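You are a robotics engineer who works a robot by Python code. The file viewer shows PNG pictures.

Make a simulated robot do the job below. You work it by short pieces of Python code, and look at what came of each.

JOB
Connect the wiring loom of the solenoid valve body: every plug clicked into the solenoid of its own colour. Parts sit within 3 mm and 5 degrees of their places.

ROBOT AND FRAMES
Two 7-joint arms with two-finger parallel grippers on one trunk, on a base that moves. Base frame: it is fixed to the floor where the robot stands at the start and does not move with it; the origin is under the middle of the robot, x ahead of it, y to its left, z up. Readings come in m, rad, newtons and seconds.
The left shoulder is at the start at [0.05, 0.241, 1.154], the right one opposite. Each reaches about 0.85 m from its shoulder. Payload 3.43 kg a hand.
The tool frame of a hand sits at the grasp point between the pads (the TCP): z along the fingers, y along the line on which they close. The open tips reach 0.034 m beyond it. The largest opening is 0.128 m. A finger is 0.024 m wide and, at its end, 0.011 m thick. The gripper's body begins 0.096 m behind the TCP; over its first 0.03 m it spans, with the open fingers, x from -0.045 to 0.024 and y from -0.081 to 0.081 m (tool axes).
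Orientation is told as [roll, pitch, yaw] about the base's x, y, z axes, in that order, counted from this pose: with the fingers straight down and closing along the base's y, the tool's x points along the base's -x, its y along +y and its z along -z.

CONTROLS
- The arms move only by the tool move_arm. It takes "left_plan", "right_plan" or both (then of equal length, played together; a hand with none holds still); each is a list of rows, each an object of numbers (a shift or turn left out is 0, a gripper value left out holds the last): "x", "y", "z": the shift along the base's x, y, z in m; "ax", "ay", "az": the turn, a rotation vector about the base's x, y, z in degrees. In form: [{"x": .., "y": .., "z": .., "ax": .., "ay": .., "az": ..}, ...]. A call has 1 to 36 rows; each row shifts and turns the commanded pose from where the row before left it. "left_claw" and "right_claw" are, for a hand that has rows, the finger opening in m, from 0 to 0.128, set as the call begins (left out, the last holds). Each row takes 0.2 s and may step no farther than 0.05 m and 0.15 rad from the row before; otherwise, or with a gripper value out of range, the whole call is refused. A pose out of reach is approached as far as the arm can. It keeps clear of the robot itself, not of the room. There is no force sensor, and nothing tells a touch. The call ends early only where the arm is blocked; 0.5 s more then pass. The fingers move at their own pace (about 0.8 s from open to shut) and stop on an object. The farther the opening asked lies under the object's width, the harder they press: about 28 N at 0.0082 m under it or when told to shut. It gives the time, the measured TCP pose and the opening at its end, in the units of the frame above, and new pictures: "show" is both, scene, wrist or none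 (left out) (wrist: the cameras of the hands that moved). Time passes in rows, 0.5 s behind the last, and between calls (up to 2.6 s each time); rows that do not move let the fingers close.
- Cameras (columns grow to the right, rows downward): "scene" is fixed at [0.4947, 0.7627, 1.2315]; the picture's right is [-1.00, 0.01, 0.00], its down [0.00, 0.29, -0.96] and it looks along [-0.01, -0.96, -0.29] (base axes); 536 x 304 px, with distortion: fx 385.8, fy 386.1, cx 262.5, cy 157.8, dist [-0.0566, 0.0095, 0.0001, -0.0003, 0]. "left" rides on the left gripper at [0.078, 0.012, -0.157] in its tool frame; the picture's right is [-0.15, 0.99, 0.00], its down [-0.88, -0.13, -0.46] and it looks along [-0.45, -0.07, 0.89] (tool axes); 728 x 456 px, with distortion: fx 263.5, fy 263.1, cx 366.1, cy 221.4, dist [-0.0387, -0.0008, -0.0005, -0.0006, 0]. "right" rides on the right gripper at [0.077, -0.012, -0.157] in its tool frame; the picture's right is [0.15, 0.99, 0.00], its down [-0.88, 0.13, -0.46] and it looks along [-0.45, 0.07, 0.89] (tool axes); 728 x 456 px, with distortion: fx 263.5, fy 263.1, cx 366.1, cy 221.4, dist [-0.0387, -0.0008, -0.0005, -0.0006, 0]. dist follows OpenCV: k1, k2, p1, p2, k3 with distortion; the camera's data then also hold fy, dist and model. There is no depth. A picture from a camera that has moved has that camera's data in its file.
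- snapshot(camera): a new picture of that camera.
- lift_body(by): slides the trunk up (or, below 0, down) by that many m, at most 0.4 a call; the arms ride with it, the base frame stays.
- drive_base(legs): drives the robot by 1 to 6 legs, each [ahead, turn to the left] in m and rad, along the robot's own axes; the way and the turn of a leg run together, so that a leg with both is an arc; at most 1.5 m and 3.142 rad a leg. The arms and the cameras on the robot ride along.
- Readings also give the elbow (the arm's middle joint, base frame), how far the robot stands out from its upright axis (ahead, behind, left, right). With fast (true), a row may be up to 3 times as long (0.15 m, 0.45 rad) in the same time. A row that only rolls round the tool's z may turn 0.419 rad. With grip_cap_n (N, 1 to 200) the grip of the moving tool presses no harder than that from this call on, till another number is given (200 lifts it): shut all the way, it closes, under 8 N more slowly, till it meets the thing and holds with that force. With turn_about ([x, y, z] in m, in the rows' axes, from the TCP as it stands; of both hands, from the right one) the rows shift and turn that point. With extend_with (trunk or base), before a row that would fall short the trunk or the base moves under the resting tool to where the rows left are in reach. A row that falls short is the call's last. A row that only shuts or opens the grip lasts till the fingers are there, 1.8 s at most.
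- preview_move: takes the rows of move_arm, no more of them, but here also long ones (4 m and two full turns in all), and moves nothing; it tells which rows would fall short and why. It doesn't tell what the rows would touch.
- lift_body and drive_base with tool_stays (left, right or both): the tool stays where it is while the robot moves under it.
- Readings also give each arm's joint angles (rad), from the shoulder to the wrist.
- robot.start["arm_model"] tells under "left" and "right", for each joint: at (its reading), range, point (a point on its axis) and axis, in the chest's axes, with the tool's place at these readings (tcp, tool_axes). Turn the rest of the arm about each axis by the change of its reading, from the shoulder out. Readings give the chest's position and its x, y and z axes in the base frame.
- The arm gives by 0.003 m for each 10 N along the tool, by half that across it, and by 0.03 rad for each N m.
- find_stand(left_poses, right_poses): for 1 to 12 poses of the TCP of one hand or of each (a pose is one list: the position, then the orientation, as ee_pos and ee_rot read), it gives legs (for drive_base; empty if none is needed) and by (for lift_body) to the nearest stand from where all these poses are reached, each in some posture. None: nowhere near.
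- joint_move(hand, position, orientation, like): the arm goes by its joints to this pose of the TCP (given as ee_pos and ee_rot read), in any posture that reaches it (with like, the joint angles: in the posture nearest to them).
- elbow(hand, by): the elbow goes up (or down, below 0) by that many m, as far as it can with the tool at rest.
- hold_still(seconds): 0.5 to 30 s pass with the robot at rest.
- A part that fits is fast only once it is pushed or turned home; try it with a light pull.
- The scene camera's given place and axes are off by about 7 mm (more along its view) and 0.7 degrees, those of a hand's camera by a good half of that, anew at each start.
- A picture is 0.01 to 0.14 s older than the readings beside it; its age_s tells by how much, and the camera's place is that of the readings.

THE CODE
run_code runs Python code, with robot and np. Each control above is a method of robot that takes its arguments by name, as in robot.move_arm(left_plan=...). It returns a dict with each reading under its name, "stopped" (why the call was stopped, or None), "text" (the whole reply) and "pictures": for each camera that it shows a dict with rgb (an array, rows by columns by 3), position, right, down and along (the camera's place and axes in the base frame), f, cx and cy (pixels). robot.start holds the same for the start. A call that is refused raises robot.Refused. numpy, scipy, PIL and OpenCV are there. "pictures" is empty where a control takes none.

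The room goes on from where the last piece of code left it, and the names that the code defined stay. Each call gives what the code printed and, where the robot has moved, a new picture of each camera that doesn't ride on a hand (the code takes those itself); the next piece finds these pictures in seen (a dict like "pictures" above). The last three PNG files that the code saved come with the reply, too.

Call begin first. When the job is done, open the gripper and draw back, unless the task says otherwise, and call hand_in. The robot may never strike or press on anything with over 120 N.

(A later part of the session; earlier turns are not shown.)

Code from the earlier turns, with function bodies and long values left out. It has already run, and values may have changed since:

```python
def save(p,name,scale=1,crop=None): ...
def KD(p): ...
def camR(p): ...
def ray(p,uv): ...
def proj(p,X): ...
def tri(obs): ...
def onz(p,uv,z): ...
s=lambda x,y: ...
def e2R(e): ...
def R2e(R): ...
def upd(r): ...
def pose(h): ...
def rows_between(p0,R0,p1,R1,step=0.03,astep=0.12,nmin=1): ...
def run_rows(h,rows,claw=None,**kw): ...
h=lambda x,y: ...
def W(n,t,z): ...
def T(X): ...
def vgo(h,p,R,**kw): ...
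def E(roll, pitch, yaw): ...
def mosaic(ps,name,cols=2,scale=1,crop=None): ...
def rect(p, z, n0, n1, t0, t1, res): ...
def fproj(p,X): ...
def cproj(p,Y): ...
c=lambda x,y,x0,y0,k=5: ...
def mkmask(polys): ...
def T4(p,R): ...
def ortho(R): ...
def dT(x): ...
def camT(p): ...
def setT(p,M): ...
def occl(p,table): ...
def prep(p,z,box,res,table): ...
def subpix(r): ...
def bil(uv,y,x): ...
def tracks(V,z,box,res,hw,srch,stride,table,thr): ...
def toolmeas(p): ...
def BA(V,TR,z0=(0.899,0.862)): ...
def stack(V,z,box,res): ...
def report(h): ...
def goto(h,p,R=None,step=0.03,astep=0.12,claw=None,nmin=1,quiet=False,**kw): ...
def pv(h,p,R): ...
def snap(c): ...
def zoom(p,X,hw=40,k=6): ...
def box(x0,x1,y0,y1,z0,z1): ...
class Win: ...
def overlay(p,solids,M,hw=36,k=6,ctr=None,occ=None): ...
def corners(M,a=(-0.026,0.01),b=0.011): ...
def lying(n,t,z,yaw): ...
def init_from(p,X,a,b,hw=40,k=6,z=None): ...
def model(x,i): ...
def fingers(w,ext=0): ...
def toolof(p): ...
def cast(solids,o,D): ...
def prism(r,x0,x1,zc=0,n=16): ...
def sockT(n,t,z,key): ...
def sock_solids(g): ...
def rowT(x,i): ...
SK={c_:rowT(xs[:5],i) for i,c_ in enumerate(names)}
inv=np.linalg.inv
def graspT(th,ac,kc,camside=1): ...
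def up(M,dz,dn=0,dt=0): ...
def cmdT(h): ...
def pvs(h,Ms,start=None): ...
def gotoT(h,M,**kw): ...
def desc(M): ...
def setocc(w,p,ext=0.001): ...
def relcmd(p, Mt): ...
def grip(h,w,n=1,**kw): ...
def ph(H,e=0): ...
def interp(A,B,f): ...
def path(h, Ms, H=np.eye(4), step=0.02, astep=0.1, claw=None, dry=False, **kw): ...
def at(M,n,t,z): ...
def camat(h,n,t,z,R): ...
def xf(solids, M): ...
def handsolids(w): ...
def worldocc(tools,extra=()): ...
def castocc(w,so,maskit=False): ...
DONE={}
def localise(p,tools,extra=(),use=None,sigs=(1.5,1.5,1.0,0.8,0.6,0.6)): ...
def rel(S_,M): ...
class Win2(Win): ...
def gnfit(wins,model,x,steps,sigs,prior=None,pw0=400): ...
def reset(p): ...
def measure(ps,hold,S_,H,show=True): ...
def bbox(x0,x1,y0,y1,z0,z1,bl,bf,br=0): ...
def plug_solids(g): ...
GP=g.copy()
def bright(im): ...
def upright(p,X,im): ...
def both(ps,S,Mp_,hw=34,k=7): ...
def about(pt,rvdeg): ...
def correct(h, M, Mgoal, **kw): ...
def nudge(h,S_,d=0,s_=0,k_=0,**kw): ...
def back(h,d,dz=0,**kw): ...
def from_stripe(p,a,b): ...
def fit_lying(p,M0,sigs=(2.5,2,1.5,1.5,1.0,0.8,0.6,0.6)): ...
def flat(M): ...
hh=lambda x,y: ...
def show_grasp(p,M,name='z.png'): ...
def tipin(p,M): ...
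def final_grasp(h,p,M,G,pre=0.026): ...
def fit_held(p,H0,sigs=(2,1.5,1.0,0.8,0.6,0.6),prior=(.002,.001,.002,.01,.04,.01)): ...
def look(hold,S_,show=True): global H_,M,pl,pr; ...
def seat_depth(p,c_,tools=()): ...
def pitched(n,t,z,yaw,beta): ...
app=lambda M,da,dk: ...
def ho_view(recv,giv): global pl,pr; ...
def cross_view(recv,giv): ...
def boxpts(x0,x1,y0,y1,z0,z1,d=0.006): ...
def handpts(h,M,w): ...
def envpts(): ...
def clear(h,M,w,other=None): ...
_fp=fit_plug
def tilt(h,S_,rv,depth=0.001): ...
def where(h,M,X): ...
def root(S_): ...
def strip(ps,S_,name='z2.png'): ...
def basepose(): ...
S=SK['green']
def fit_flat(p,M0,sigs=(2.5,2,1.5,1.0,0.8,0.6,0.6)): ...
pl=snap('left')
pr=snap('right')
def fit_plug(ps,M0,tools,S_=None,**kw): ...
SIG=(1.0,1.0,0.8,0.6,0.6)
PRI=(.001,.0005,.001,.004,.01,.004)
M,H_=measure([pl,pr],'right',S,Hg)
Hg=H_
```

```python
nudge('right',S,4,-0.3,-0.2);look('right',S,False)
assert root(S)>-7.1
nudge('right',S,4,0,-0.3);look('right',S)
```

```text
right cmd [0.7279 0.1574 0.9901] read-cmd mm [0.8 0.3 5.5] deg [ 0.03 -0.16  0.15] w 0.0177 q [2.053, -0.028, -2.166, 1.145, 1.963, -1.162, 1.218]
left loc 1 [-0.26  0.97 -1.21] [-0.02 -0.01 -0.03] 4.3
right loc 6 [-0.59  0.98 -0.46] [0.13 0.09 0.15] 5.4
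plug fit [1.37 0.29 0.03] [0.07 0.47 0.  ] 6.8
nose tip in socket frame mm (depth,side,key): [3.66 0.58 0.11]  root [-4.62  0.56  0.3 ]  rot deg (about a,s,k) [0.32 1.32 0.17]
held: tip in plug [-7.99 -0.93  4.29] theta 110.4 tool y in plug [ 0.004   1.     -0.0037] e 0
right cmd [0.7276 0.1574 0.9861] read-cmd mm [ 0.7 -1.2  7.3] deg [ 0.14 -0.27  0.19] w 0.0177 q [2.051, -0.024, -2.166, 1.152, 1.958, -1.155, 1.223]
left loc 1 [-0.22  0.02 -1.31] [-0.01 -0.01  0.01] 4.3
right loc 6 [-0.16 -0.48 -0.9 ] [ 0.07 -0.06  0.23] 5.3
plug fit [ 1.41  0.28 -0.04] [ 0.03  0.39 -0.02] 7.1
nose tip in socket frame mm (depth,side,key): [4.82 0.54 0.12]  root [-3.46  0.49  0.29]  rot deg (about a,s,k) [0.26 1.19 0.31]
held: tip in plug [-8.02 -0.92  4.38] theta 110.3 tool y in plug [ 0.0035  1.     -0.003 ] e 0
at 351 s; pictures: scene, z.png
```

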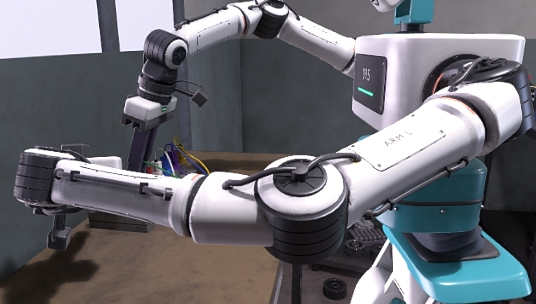

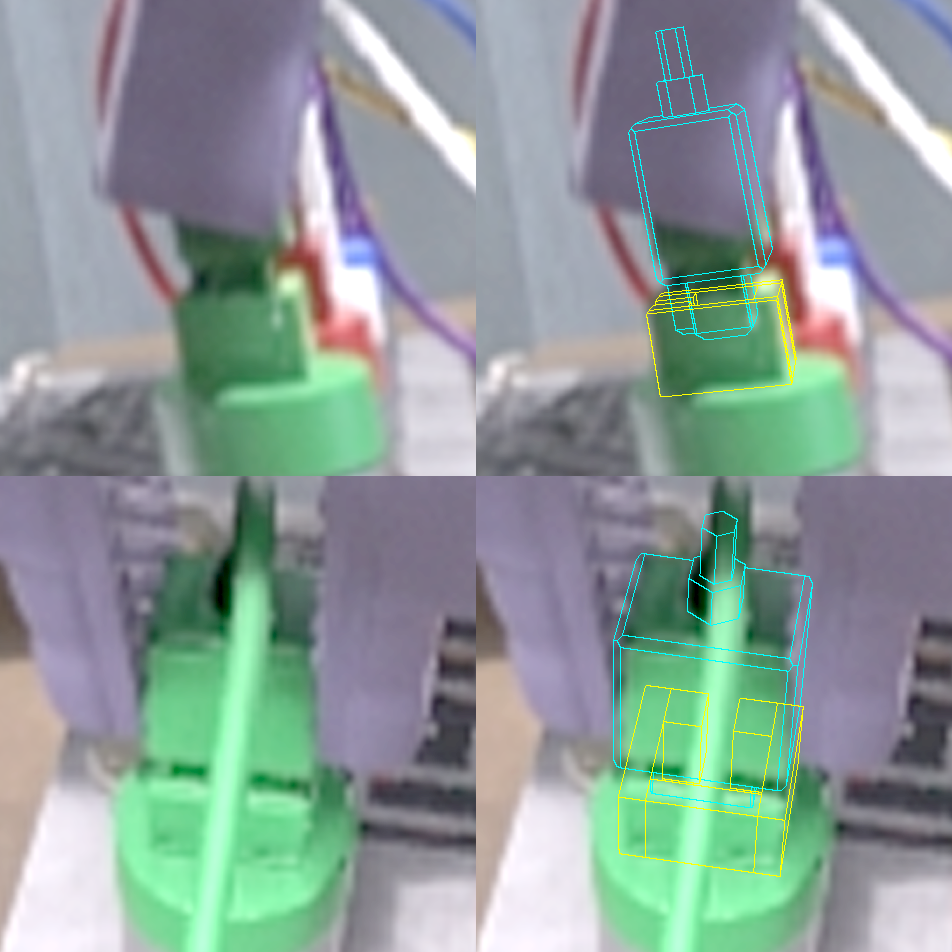

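```python
tilt('right',S,[0,-0.7,0],0.003);nudge('right',S,3.5,-0.2,0);look('right',S)
```

```text
right cmd [0.7272 0.1574 0.986 ] read-cmd mm [0.5 0.1 8.8] deg [ 0.3  -0.49  0.3 ] w 0.0177 q [2.059, -0.023, -2.171, 1.173, 1.946, -1.143, 1.243]
right cmd [0.7272 0.1572 0.9825] read-cmd mm [1.  0.2 6.9] deg [ 0.19 -0.49  0.27] w 0.0177 q [2.053, -0.024, -2.175, 1.175, 1.939, -1.138, 1.248]
left loc 1 [-0.5   2.26 -0.99] [ 0.04 -0.    0.01] 4.5
right loc 6 [ 0.49 -0.1  -1.31] [-0.03 -0.    0.17] 5.7
plug fit [-0.39  0.19 -0.74] [0.12 0.41 0.04] 7.6
nose tip in socket frame mm (depth,side,key): [ 7.05  0.5  -0.77]  root [-1.23  0.44 -0.73]  rot deg (about a,s,k) [0.2  0.3  0.41]
held: tip in plug [-6.23 -0.82  5.09] theta 110.3 tool y in plug [ 0.0046  1.     -0.0045] e 0
at 352 s; pictures: scene, z.png
```

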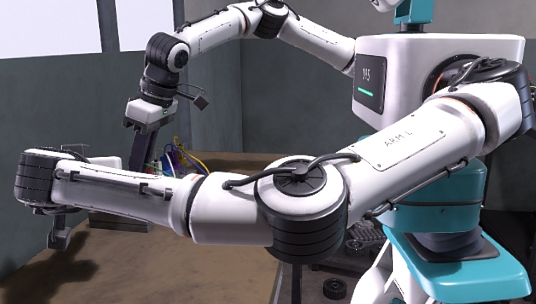

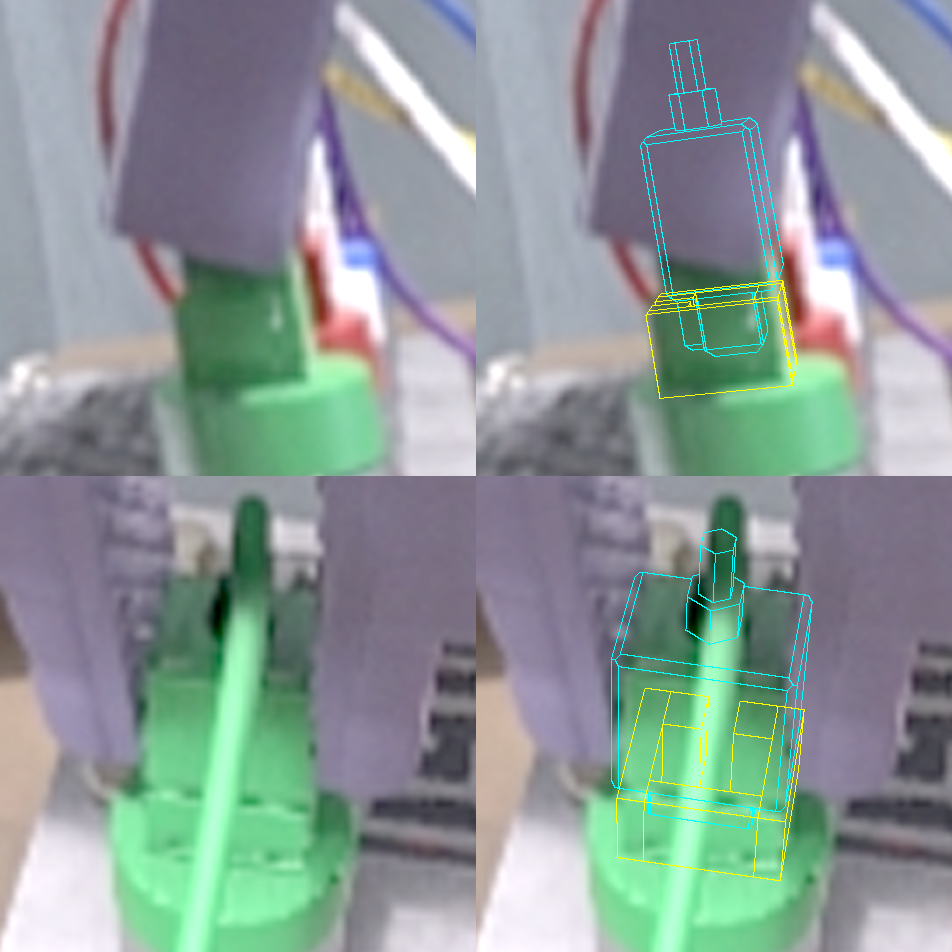

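```python
import inspect
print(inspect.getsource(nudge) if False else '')
S=SK['green']
r=nudge('right',S,3.5,0,0)
look('right',S,False); p1=pl; print(root(S))
r=nudge('right',S,-10.3,0,0.5,step=0.002)
look('right',S,False); p2=pl; print(root(S))
```

```text
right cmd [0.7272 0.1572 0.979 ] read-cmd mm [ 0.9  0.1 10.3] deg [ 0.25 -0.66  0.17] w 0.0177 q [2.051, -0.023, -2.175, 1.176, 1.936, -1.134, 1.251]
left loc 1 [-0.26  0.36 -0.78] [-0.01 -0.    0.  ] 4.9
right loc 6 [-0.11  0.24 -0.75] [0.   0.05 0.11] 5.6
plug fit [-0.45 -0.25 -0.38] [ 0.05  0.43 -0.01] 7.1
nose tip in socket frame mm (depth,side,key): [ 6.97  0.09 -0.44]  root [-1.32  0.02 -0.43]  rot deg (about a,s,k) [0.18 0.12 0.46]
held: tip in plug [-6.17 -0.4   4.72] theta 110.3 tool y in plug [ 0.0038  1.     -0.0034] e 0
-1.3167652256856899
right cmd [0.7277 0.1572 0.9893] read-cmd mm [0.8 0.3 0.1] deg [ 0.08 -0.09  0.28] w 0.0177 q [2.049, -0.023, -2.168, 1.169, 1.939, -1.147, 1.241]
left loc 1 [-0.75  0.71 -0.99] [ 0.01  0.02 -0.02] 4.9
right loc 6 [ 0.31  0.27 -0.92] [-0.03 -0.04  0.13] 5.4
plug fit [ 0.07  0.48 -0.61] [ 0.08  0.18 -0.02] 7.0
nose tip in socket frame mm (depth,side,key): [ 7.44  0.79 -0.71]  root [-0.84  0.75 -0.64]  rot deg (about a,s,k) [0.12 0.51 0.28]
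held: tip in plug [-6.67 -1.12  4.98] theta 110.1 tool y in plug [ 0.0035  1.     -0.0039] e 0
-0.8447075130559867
at 355 s; pictures: scene
```

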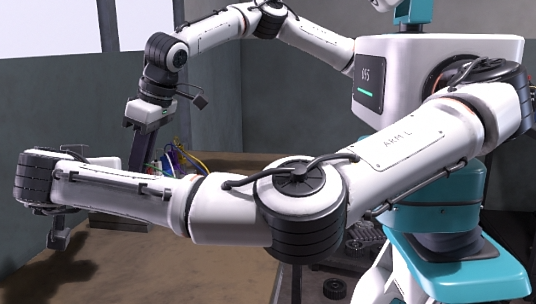

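```python
r=nudge('right',S,-3.5,0,0)
look('right',S,False); p3=pl; print(root(S))
strip([p1,p2,p3],S)
```

```text
right cmd [0.7277 0.1572 0.9928] read-cmd mm [ 1.3  0.4 -4. ] deg [-0.09  0.19  0.28] w 0.0177 q [2.047, -0.021, -2.162, 1.164, 1.943, -1.154, 1.236]
left loc 1 [-0.68 -2.37 -1.98] [ 0.01  0.   -0.  ] 4.5
right loc 6 [-0.04  0.89 -0.86] [ 0.08 -0.04  0.19] 5.4
plug fit [-0.24  0.4  -1.12] [-0.02  0.42 -0.03] 7.0
nose tip in socket frame mm (depth,side,key): [ 7.58  0.6  -1.04]  root [-0.7   0.59 -0.88]  rot deg (about a,s,k) [0.09 1.07 0.05]
held: tip in plug [-6.39 -1.05  5.46] theta 110.3 tool y in plug [ 0.0033  1.     -0.0021] e 0
-0.6984581298592474
at 356 s; pictures: scene, z2.png
```

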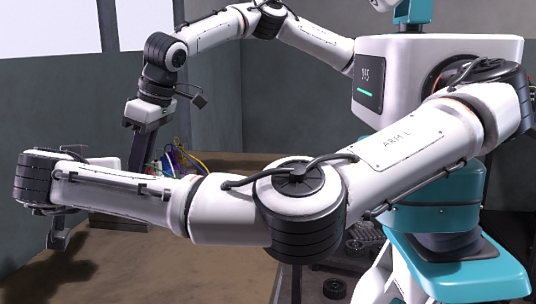

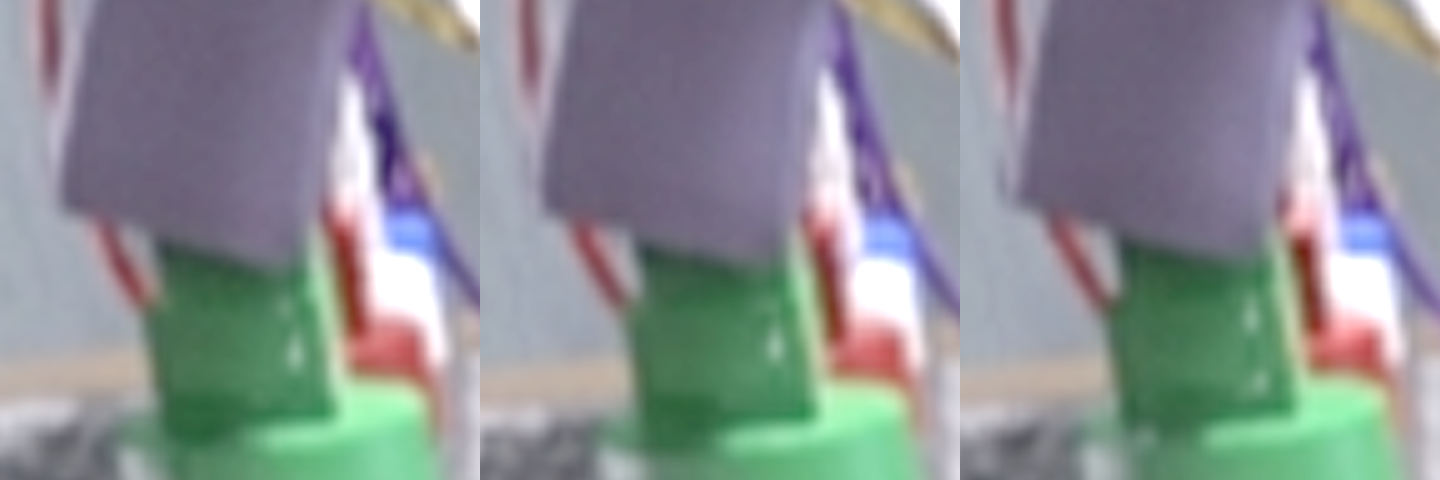

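```python
r=nudge('right',S,3.5,0,0)
grip('right',0.028,4)
back('left',0.04,0.02)
back('right',0.02,step=0.007)
back('right',0.07,step=0.012)
DONE['green']=SK['green'].copy()
pl=snap('left'); pr=snap('right')
save(pl,'l.png',2); save(pr,'r.png',2)
for h in ('left','right'):
    M_=cmdT(h); print(h,T(M_[:3,3]).round(4)); print(M_[:3,:3].round(3))
```

```text
right cmd [0.7277 0.1572 0.9893] read-cmd mm [ 1.2  0.2 -0.5] deg [0.24 0.08 0.28] w 0.0177 q [2.054, -0.028, -2.183, 1.168, 1.96, -1.136, 1.234]
right width 0.0278
left cmd [0.7409 0.2923 1.0386] read-cmd mm [ 0.2 -0.2  0.1] deg [-0.18 -0.07  0.39] w 0.0 q [1.265, 0.614, -1.072, 0.974, 2.372, -1.203, -1.316]
right cmd [0.721  0.1571 1.0081] read-cmd mm [ 1.3 -0.2 -0.8] deg [0.24 0.08 0.28] w 0.0278 q [2.091, -0.014, -2.157, 1.189, 1.969, -1.169, 1.237]
right cmd [0.6976 0.1569 1.0741] read-cmd mm [0.5 1.3 1.1] deg [0.24 0.08 0.28] w 0.0278 q [2.213, 0.0, -2.093, 1.206, 2.04, -1.281, 1.223]
left [0.7409 0.2923 1.0386]
[[-0.052  0.986  0.16 ]
 [ 0.305  0.168 -0.937]
 [-0.951 -0.    -0.309]]
right [0.6976 0.1569 1.0741]
[[-0.929  0.171  0.329]
 [ 0.162  0.985 -0.057]
 [-0.334  0.001 -0.943]]
at 362 s; pictures: scene, l.png, r.png
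```

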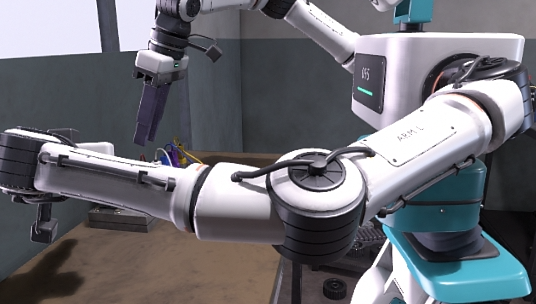

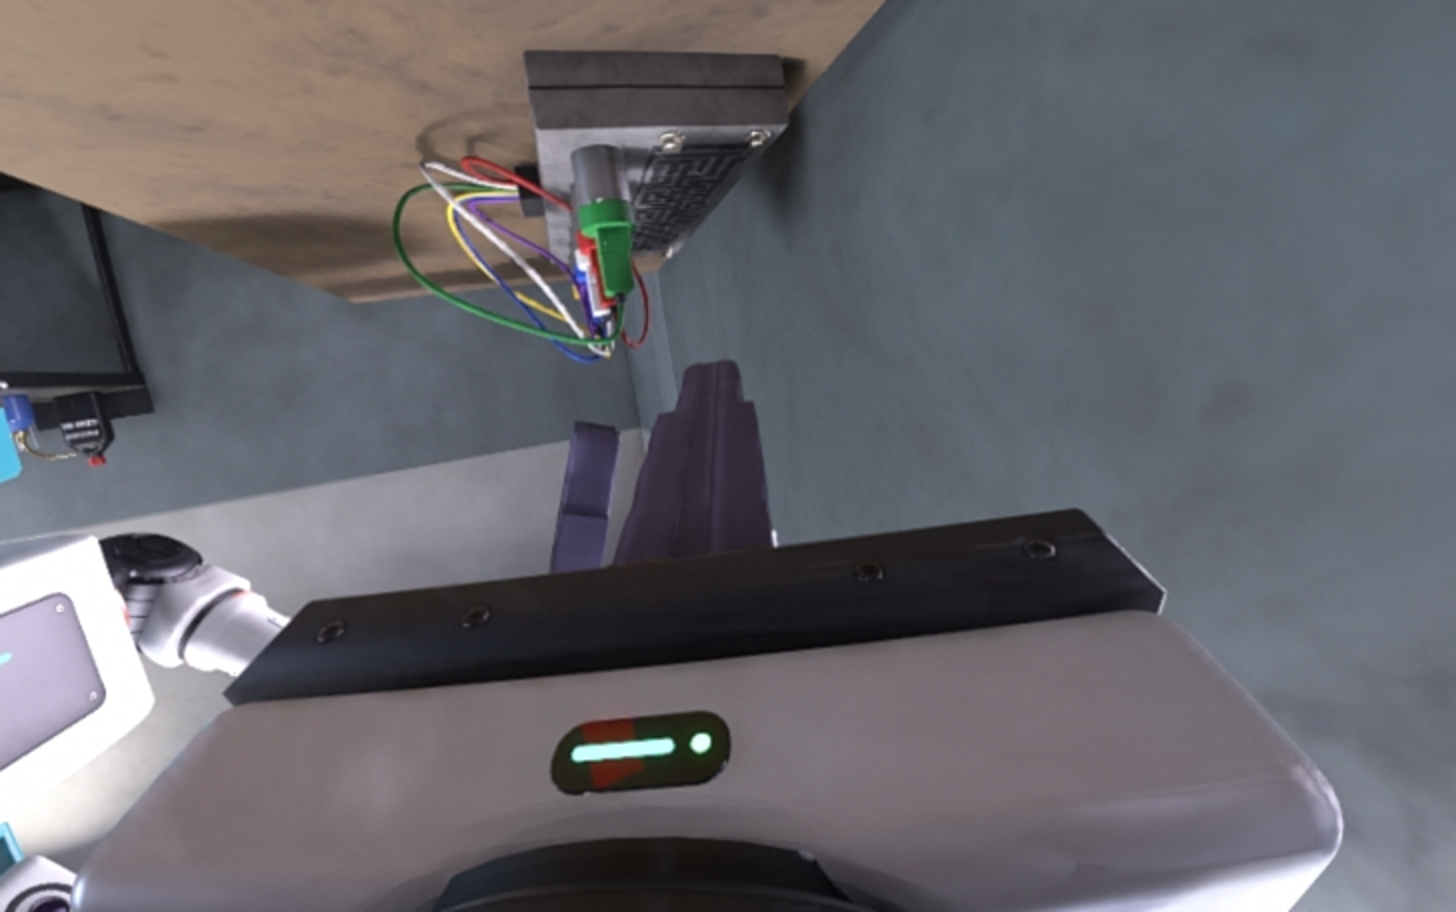

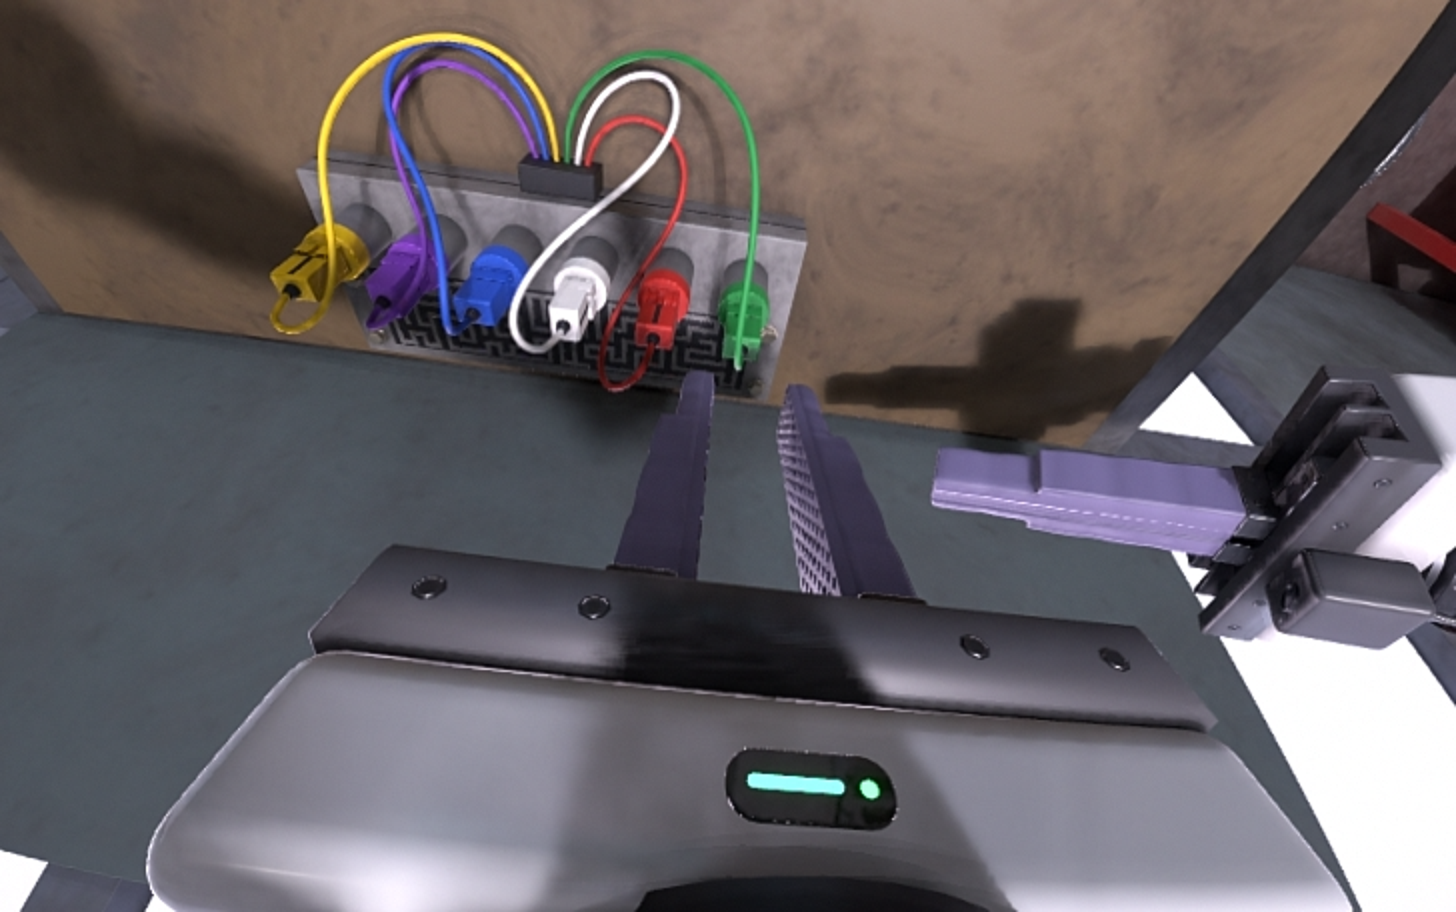

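```python
import inspect
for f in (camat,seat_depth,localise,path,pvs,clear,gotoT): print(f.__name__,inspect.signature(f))
try:
    localise(pr,[(toolof(pr),pr['w'])])
    for c in ['yellow','purple','blue','white','red','green']:
        print(c,seat_depth(pr,c))
except Exception as e:
    import traceback; traceback.print_exc()
for pit in (-50,-60,-70):
    R=E(0,pit,0)
    M_=camat('right',0.55,0.04,1.06,R)
    print(pit,T(M_[:3,3]).round(3)); print(M_[:3,:3].round(2))
```

```text
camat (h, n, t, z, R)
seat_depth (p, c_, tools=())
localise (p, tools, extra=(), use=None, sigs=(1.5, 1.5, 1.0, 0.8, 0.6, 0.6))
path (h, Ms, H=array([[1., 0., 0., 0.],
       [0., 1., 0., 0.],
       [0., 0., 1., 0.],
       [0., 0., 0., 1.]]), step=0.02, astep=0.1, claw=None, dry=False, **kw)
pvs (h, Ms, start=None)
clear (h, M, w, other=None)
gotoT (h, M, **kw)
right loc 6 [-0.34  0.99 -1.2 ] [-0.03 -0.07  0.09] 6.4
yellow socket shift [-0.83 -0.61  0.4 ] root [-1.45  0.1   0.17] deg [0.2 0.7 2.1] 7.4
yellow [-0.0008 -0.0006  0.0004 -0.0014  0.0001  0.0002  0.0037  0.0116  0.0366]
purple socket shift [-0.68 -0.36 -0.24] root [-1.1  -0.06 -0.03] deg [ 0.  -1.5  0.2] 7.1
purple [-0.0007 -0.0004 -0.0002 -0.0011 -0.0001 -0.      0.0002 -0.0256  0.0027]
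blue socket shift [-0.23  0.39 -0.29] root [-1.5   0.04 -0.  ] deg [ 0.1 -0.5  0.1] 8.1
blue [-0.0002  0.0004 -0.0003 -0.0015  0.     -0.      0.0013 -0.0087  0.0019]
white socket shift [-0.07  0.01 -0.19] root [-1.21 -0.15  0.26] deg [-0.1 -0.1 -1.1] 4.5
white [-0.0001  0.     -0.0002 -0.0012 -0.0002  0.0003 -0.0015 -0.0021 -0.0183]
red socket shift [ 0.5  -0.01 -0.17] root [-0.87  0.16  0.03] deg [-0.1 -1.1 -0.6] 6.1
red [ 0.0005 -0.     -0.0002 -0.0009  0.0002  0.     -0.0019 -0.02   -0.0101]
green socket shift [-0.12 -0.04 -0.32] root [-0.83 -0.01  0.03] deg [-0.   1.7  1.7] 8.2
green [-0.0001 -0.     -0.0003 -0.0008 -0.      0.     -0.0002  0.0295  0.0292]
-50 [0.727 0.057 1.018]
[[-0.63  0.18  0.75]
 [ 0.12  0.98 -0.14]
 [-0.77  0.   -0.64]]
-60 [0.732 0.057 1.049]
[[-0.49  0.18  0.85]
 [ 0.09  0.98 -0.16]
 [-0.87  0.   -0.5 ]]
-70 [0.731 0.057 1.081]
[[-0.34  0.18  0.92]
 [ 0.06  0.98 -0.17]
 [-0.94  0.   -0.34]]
at 362 s; pictures: none, as the robot has not moved
```

```python
ML=cmdT('left'); MR=cmdT('right')
L1=up(ML,0.05,-0.05,0.06)
L2=up(ML,0.08,-0.16,0.10)
print(pvs('left',[L1,L2]))
R1=up(MR,0.03,-0.02,-0.04)
R2=camat('right',0.53,0.045,1.075,E(0,-62,0))
R3=camat('right',0.53,0.045,1.06,E(0,-65,0))
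print(T(R2[:3,3]),T(R3[:3,3]))
print(pvs('right',[R1,R2,R3]))
for M_ in (R1,R2,R3): print(clear('right',M_,0.028))
```

```text
(2, 'every row is in reach')
[0.712  0.0616 1.0704] [0.7119 0.0616 1.065 ]
(3, 'every row is in reach')
right: env 100 table 204 wall 175
None
right: env 64 table 179 wall 127
None
right: env 60 table 164 wall 127
None
at 362 s; pictures: scene
```

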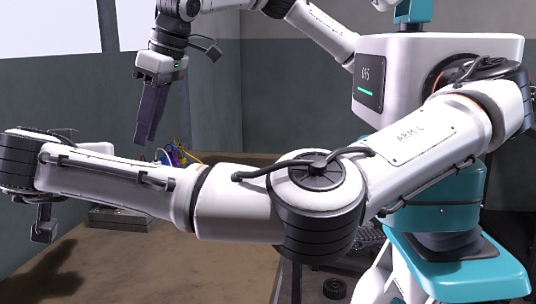

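```python
path('left',[L1,L2])
path('right',[R1,R2,R3])
pr=snap('right')
save(pr,'r.png',2)
localise(pr,[(toolof(pr),pr['w'])])
for c in ['yellow','purple','blue','white','red','green']:
    seat_depth(pr,c)
```

```text
left cmd [0.5809 0.3923 1.1186] read-cmd mm [0.3 0.7 0.5] deg [-0.16 -0.12  0.66] w 0.0 q [1.162, 1.196, -0.916, 1.504, 2.555, -1.29, -1.19]
right cmd [0.7119 0.0616 1.065 ] read-cmd mm [ 2.4  0.6 -1.2] deg [0.22 0.03 0.01] w 0.0278 q [2.265, 0.206, -2.257, 2.04, 0.883, -1.326, 2.215]
right loc 6 [-0.26  0.29 -1.26] [-0.12  0.1   0.08] 6.1
yellow socket shift [ 0.06  0.02 -0.04] root [-1.06  0.14  0.14] deg [-0.1  0.4  0.6] 6.9
purple socket shift [-0.22 -0.26 -0.43] root [-0.94 -0.06  0.29] deg [-0.1 -1.   0.4] 5.7
blue socket shift [ 0.22 -0.03  0.33] root [-0.88 -0.01  0.06] deg [0.1 1.1 0.9] 7.2
white socket shift [-1.99  2.87 -0.23] root [-0.27  0.13  0.02] deg [ 0.5 -0.  -0.4] 6.3
red socket shift [-0.31  0.14  0.49] root [-1.18 -0.05  0.08] deg [-0.3  1.1 -0.7] 6.4
green socket shift [-0.32 -0.2  -0.49] root [-1.09  0.12 -0.05] deg [ 0.2 -1.1  0.2] 4.9
at 368 s; pictures: scene, r.png
```

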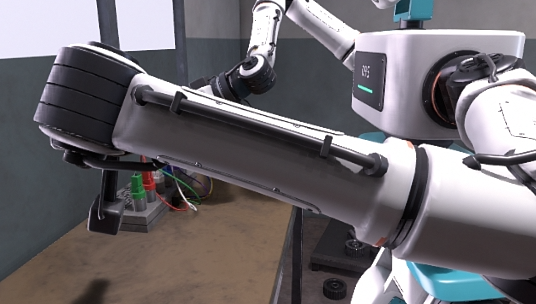

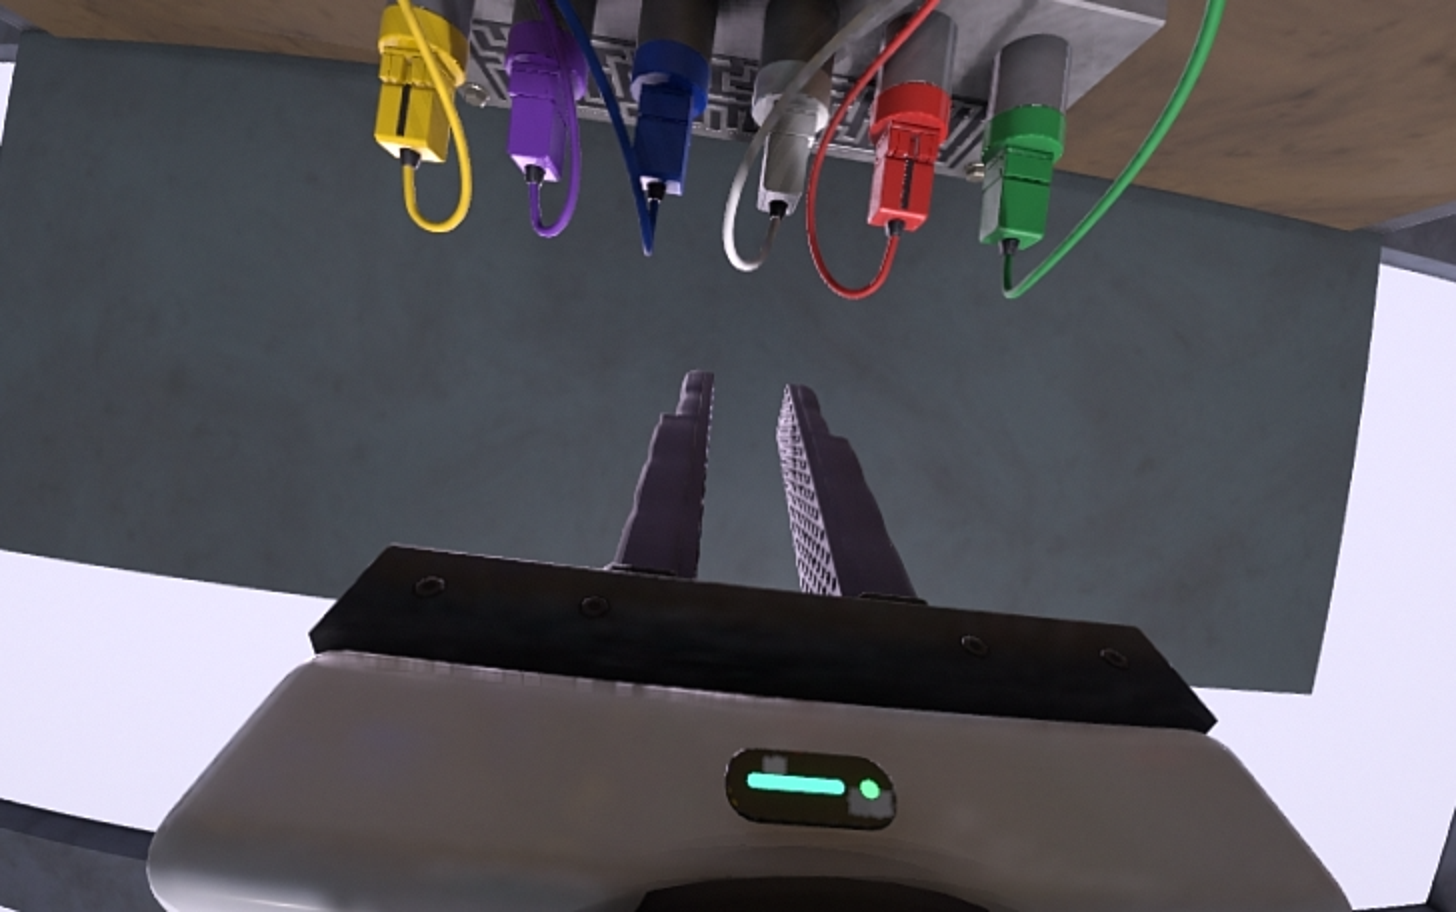

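```python
from PIL import Image
def crop_up(p,box,s):
    im=Image.fromarray(p['rgb']).crop(box); im=im.resize((im.width*s,im.height*s),Image.BICUBIC); return im.rotate(180)
crop_up(pr,(170,0,560,160),4).save('a.png')
R4=camat('right',0.53,0.14,1.085,E(0,-56,0))
R5=camat('right',0.52,-0.04,1.085,E(0,-56,0))
print(T(R4[:3,3]),T(R5[:3,3]))
for M_ in (R4,R5): clear('right',M_,0.028)
path('right',[R4]); pa=snap('right')
localise(pa,[(toolof(pa),pa['w'])])
for c in ['yellow','purple','blue','white','red','green']: seat_depth(pa,c)
path('right',[R5]); pb=snap('right')
localise(pb,[(toolof(pb),pb['w'])])
for c in ['yellow','purple','blue','white','red','green']: seat_depth(pb,c)
crop_up(pa,(60,0,450,170),4).save('b.png'); crop_up(pb,(280,0,670,190),4).save('c.png')
```

```text
[0.7105 0.1566 1.0614] [ 0.7005 -0.0234  1.0614]
right: env 53 table 169 wall 130
right: env 53 table 169 wall 140
right cmd [0.7105 0.1566 1.0614] read-cmd mm [ 3.1 -0.7  0.7] deg [ 0.03 -0.04 -0.3 ] w 0.0278 q [2.178, 0.005, -2.1, 1.686, 1.161, -1.288, 1.983]
right loc 6 [ 0.07  0.37 -0.78] [-0.16  0.14 -0.03] 6.1
yellow socket shift [-0.87 -1.03  1.01] root [-1.09  0.15  0.36] deg [0.3 1.  2. ] 7.5
purple socket shift [-0.56 -0.84 -0.65] root [-1.18 -0.16  0.23] deg [-0.  -1.6  0.3] 6.3
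blue socket shift [-1.02  0.82 -1.2 ] root [-1.01 -0.16 -0.09] deg [-0.1 -0.3  0.2] 6.3
white socket shift [-0.61  0.44  0.41] root [-0.96 -0.06 -0.04] deg [-0.1 -1.  -1.6] 5.1
red socket shift [-0.18  0.03 -0.08] root [-0.8   0.22 -0.06] deg [-0.2 -1.8 -0.3] 5.6
green socket shift [-0.2  -0.26 -0.31] root [-1.24 -0.23 -0.02] deg [ 0.1  0.5 -0.1] 7.0
right cmd [ 0.7005 -0.0234  1.0614] read-cmd mm [3.  1.7 0.4] deg [ 0.16 -0.04  0.07] w 0.0278 q [2.279, 0.585, -2.213, 2.213, 0.916, -1.288, 1.963]
right loc 6 [-0.79  0.56 -0.29] [-0.12  0.03  0.11] 6.0
yellow socket shift [-0.3  -0.03  0.29] root [-0.8   0.15 -0.03] deg [-0.  -0.3 -0. ] 5.5
purple socket shift [-0.78 -0.59  0.  ] root [-0.55 -0.04 -0.1 ] deg [ 0.  -0.3 -0.5] 6.3
blue socket shift [-0.27  0.1  -0.37] root [-1.09  0.06  0.02] deg [ 0.2 -0.5  0.1] 6.2
white socket shift [-0.95  1.18 -0.8 ] root [-0.96  0.1  -0.08] deg [ 0.3  0.2 -0.3] 6.2
red socket shift [-0.1   0.02  0.24] root [-1.45  0.02 -0.  ] deg [ 0.1  0.3 -0.6] 6.6
green socket shift [-0.05  0.02 -0.17] root [-1.37  0.06 -0.07] deg [-0.  -0.9 -1. ] 4.0
at 372 s; pictures: scene, a.png, b.png, c.png
```

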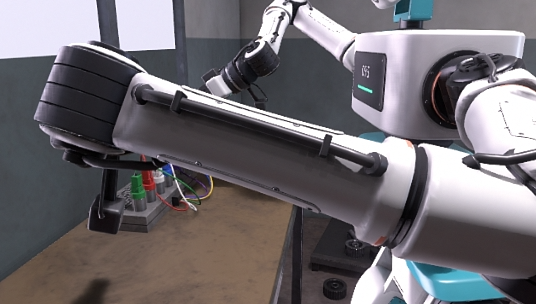

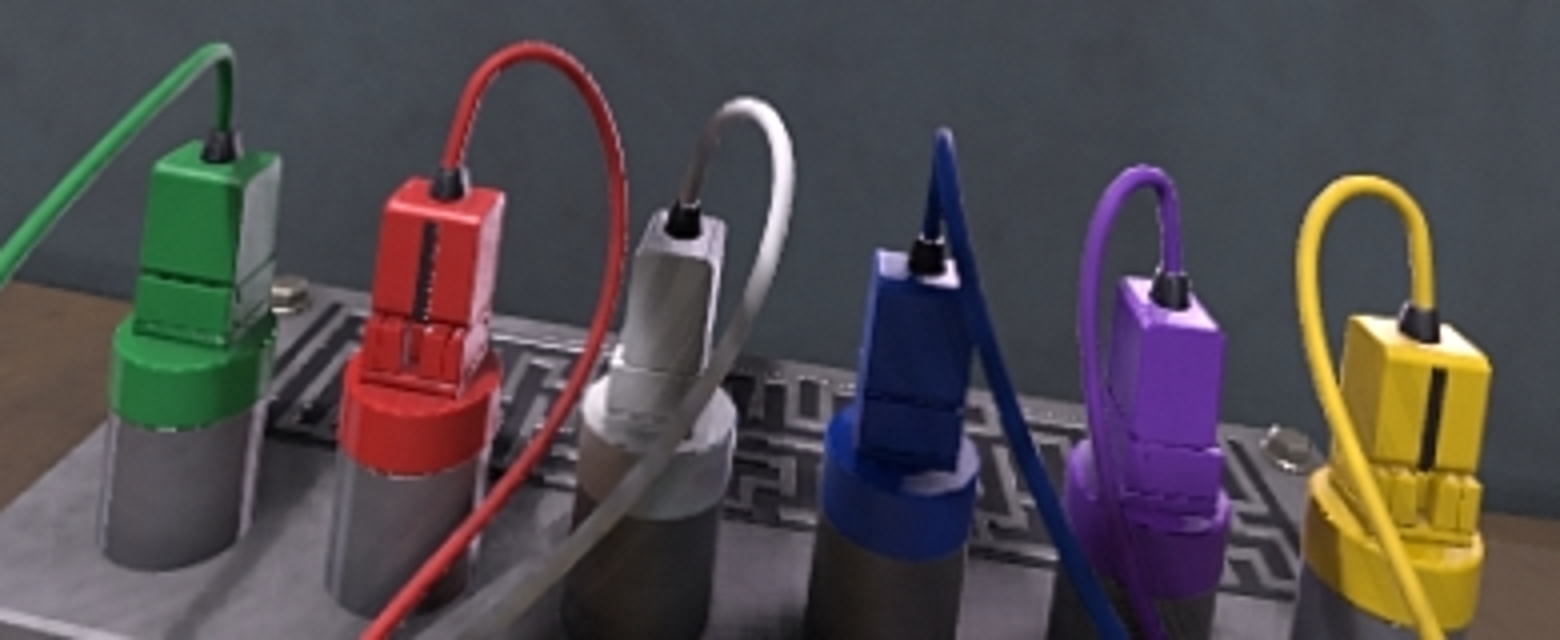

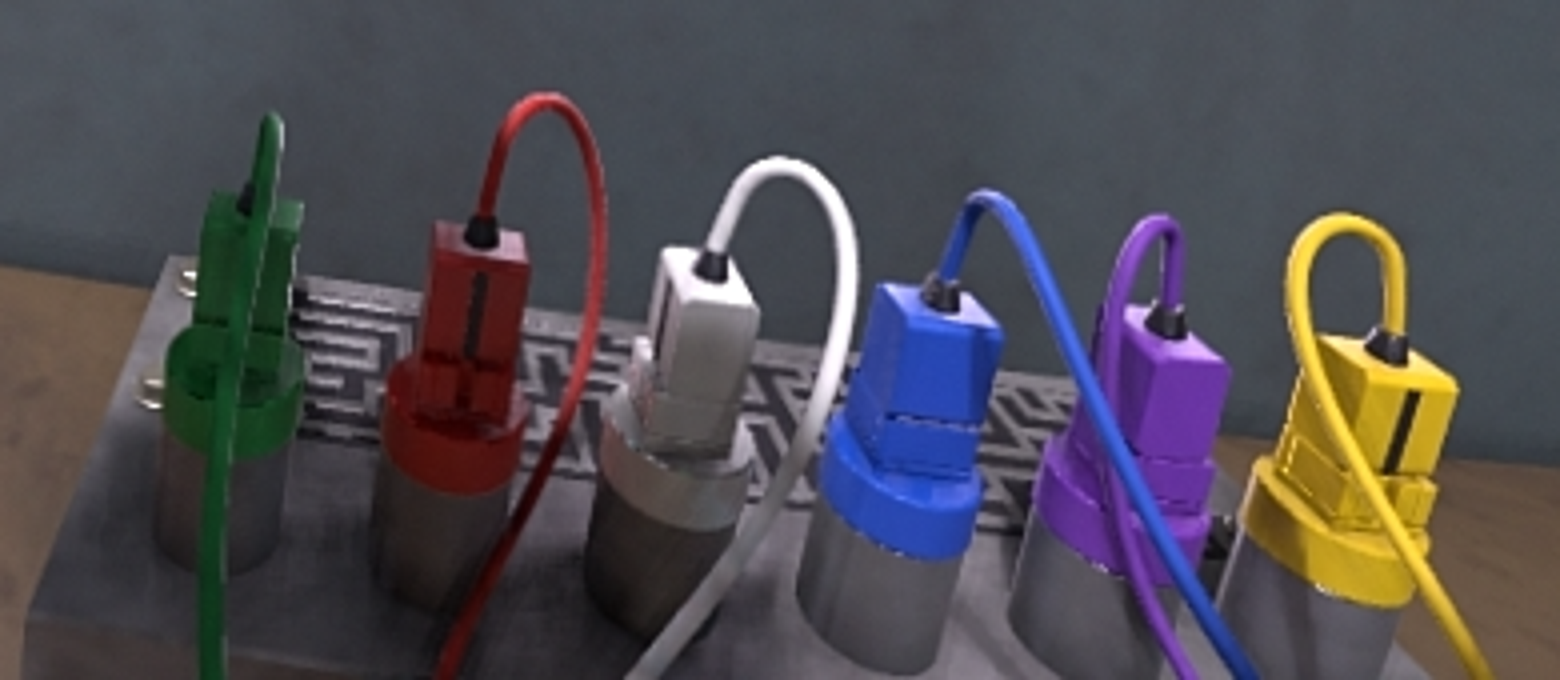

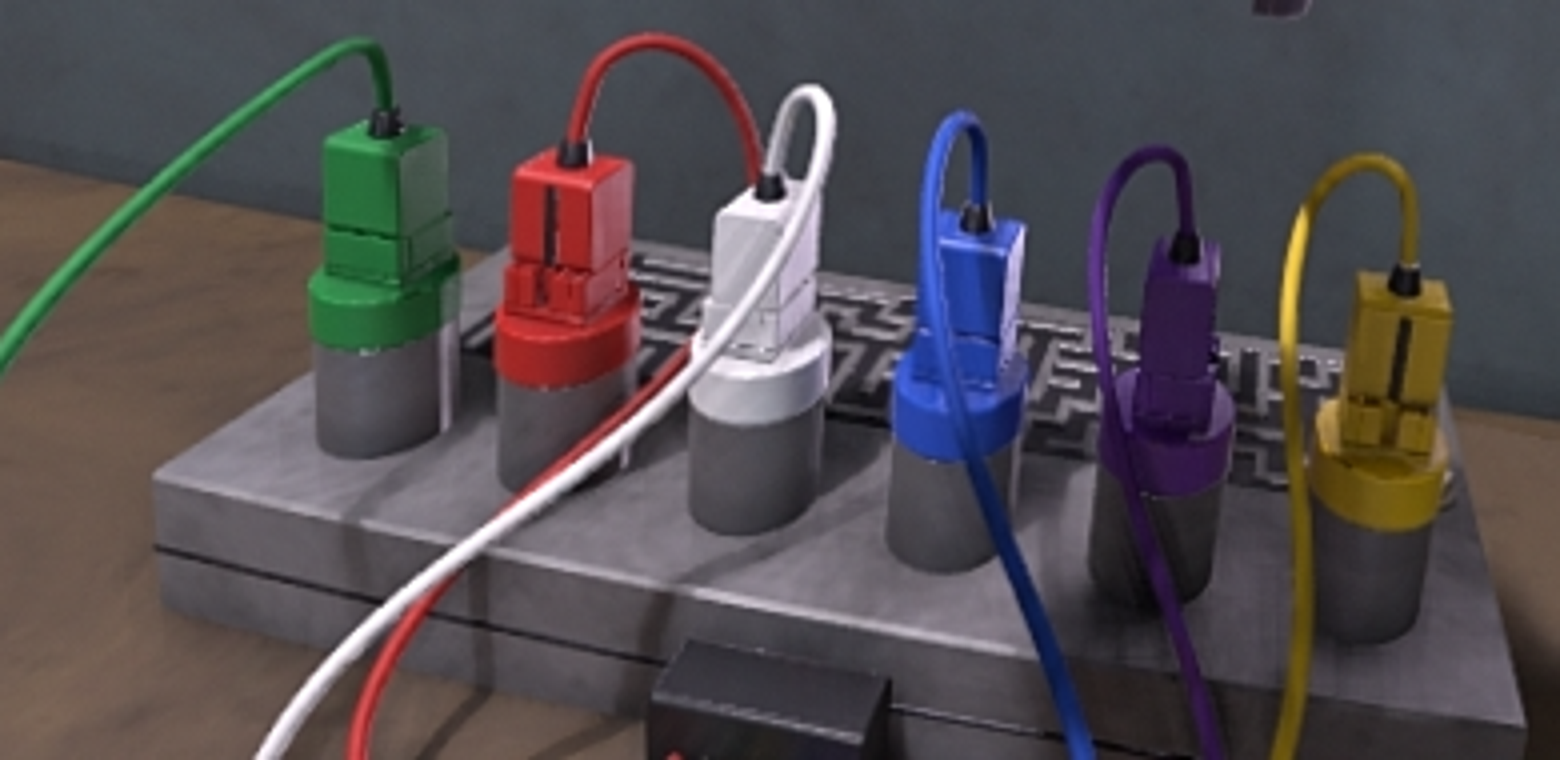

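```python
MR=cmdT('right')
A=up(MR,0.05,-0.03,-0.03)
B=T4(W(0.58,-0.20,1.14),E(0,-35,0))
print(pvs('right',[A,B]))
ML=cmdT('left'); Lb=up(ML,0.02,-0.04,0.02)
print(pvs('left',[Lb]))
path('right',[A,B])
path('left',[Lb])
grip('right',0.128,5); grip('left',0.128,5)
r=robot.hold_still(seconds=2)
pr=snap('right'); pl=snap('left')
Image.fromarray(pr['rgb']).rotate(180).resize((1456,912),Image.BICUBIC).save('r.png')
Image.fromarray(pl['rgb']).rotate(180).resize((1456,912),Image.BICUBIC).save('l.png')
print(r['text'][:1500])
```

```text
(2, 'every row is in reach')
(1, 'every row is in reach')
right cmd [ 0.58 -0.2   1.14] read-cmd mm [1.4 1.1 1.2] deg [-0.09 -0.01  0.11] w 0.0278 q [2.621, 1.358, -1.911, 2.36, 1.644, -1.672, 1.145]
left cmd [0.5409 0.4123 1.1386] read-cmd mm [ 1.7 -3.2  1.3] deg [-0.17 -0.08  0.67] w 0.0 q [1.138, 1.319, -0.869, 1.574, 2.625, -1.33, -1.183]
right width 0.128
left width 0.1278
clock: 382.0
left_ee_pos: [0.607, 0.3054, 1.1401]
left_ee_rot: [0.001, -1.26, -1.393]
left_width: 0.1278
left_joint angles: [1.14, 1.318, -0.869, 1.573, 2.625, -1.332, -1.183]
left_elbow: [0.2803, 0.5612, 1.1313]
right_ee_pos: [0.5364, -0.2999, 1.1412]
right_ee_rot: [0.0, -0.611, -0.177]
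right_width: 0.128
right_joint angles: [2.621, 1.358, -1.911, 2.358, 1.642, -1.67, 1.145]
right_elbow: [0.2586, -0.5166, 1.2283]
trunk travel left (down, up): [-0.329, 0.072]
robot x, y, heading: [0.1532, 0.0234, 0.031]
stands out: [0.541, 0.28, 0.595, 0.604]
chest position: [0.152, 0.0209, 1.1566]
chest axes: [[0.9998, 0.0205, 0.0], [-0.0205, 0.9998, 0.0], [0.0, 0.0, 1.0]]
at 382 s; pictures: scene, r.png, l.png
```

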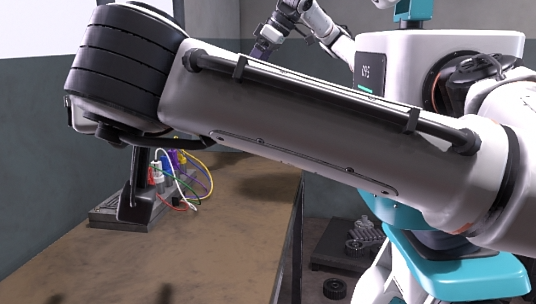

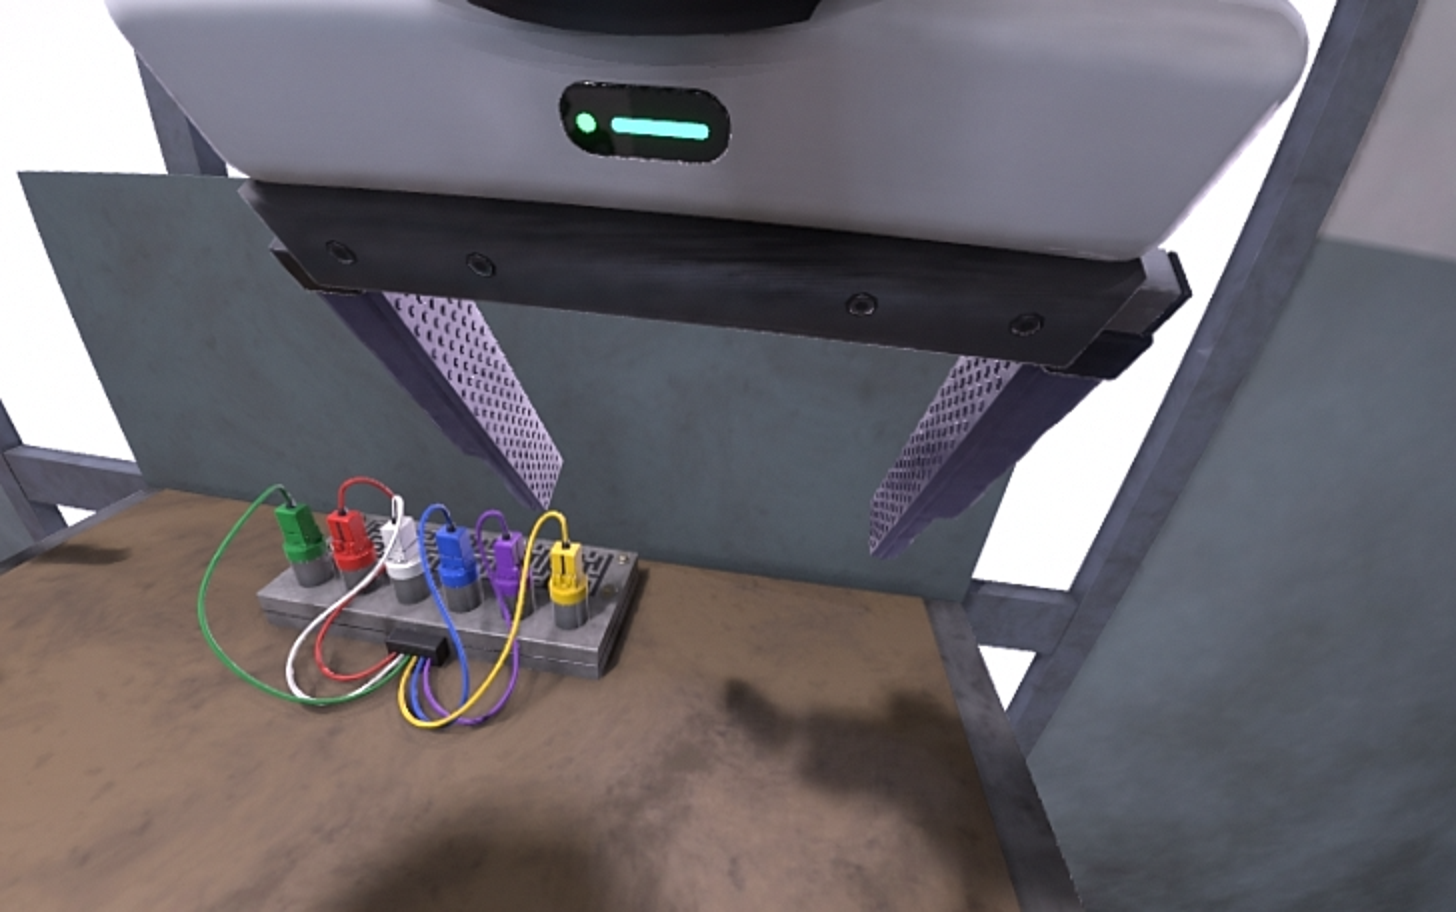

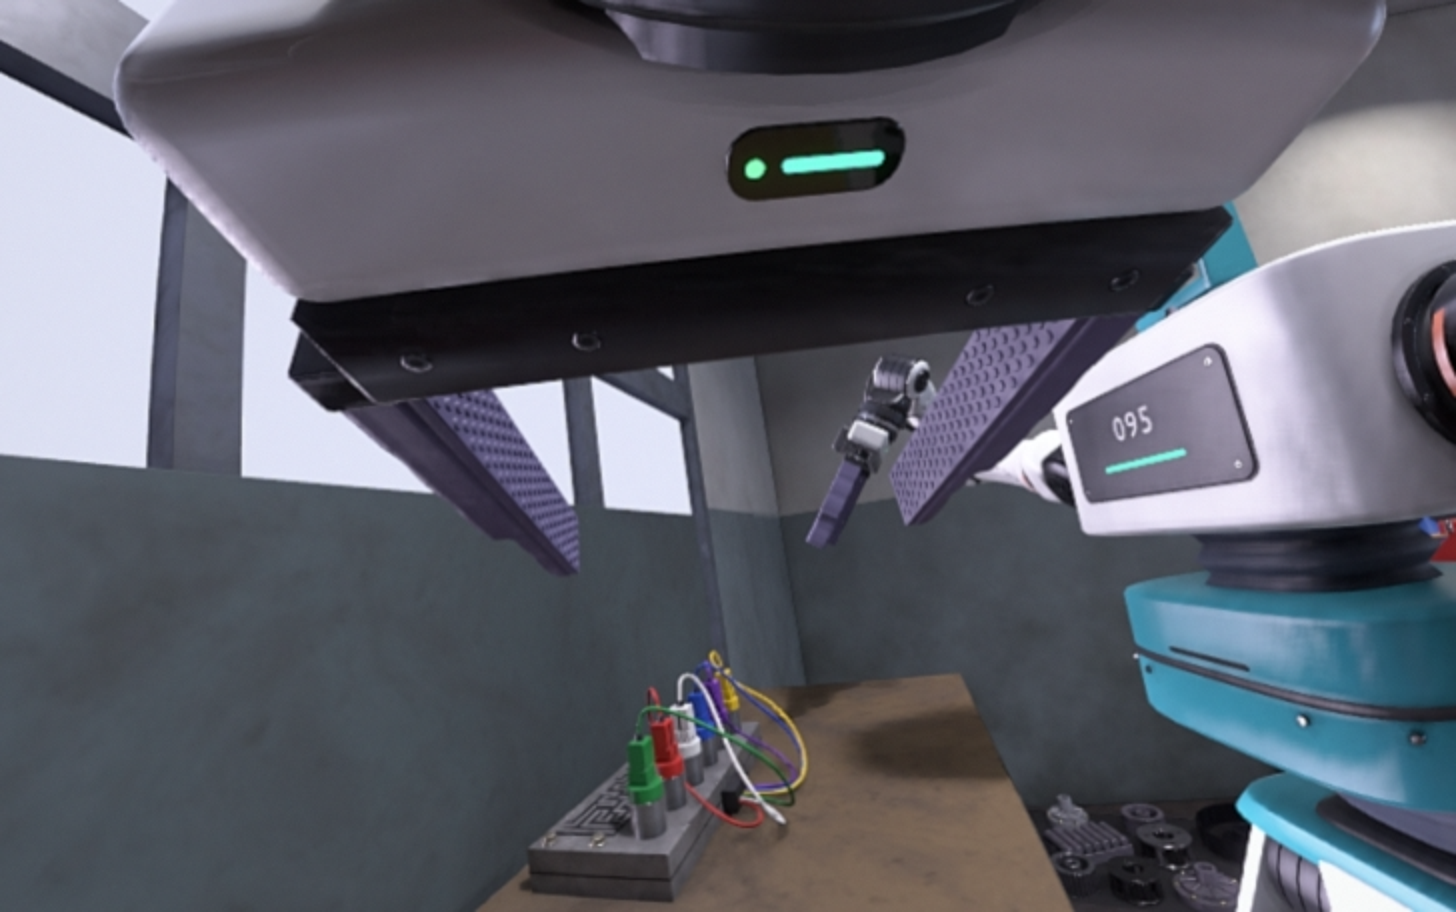

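Request:
hand_in()

```text
Handed in.
```

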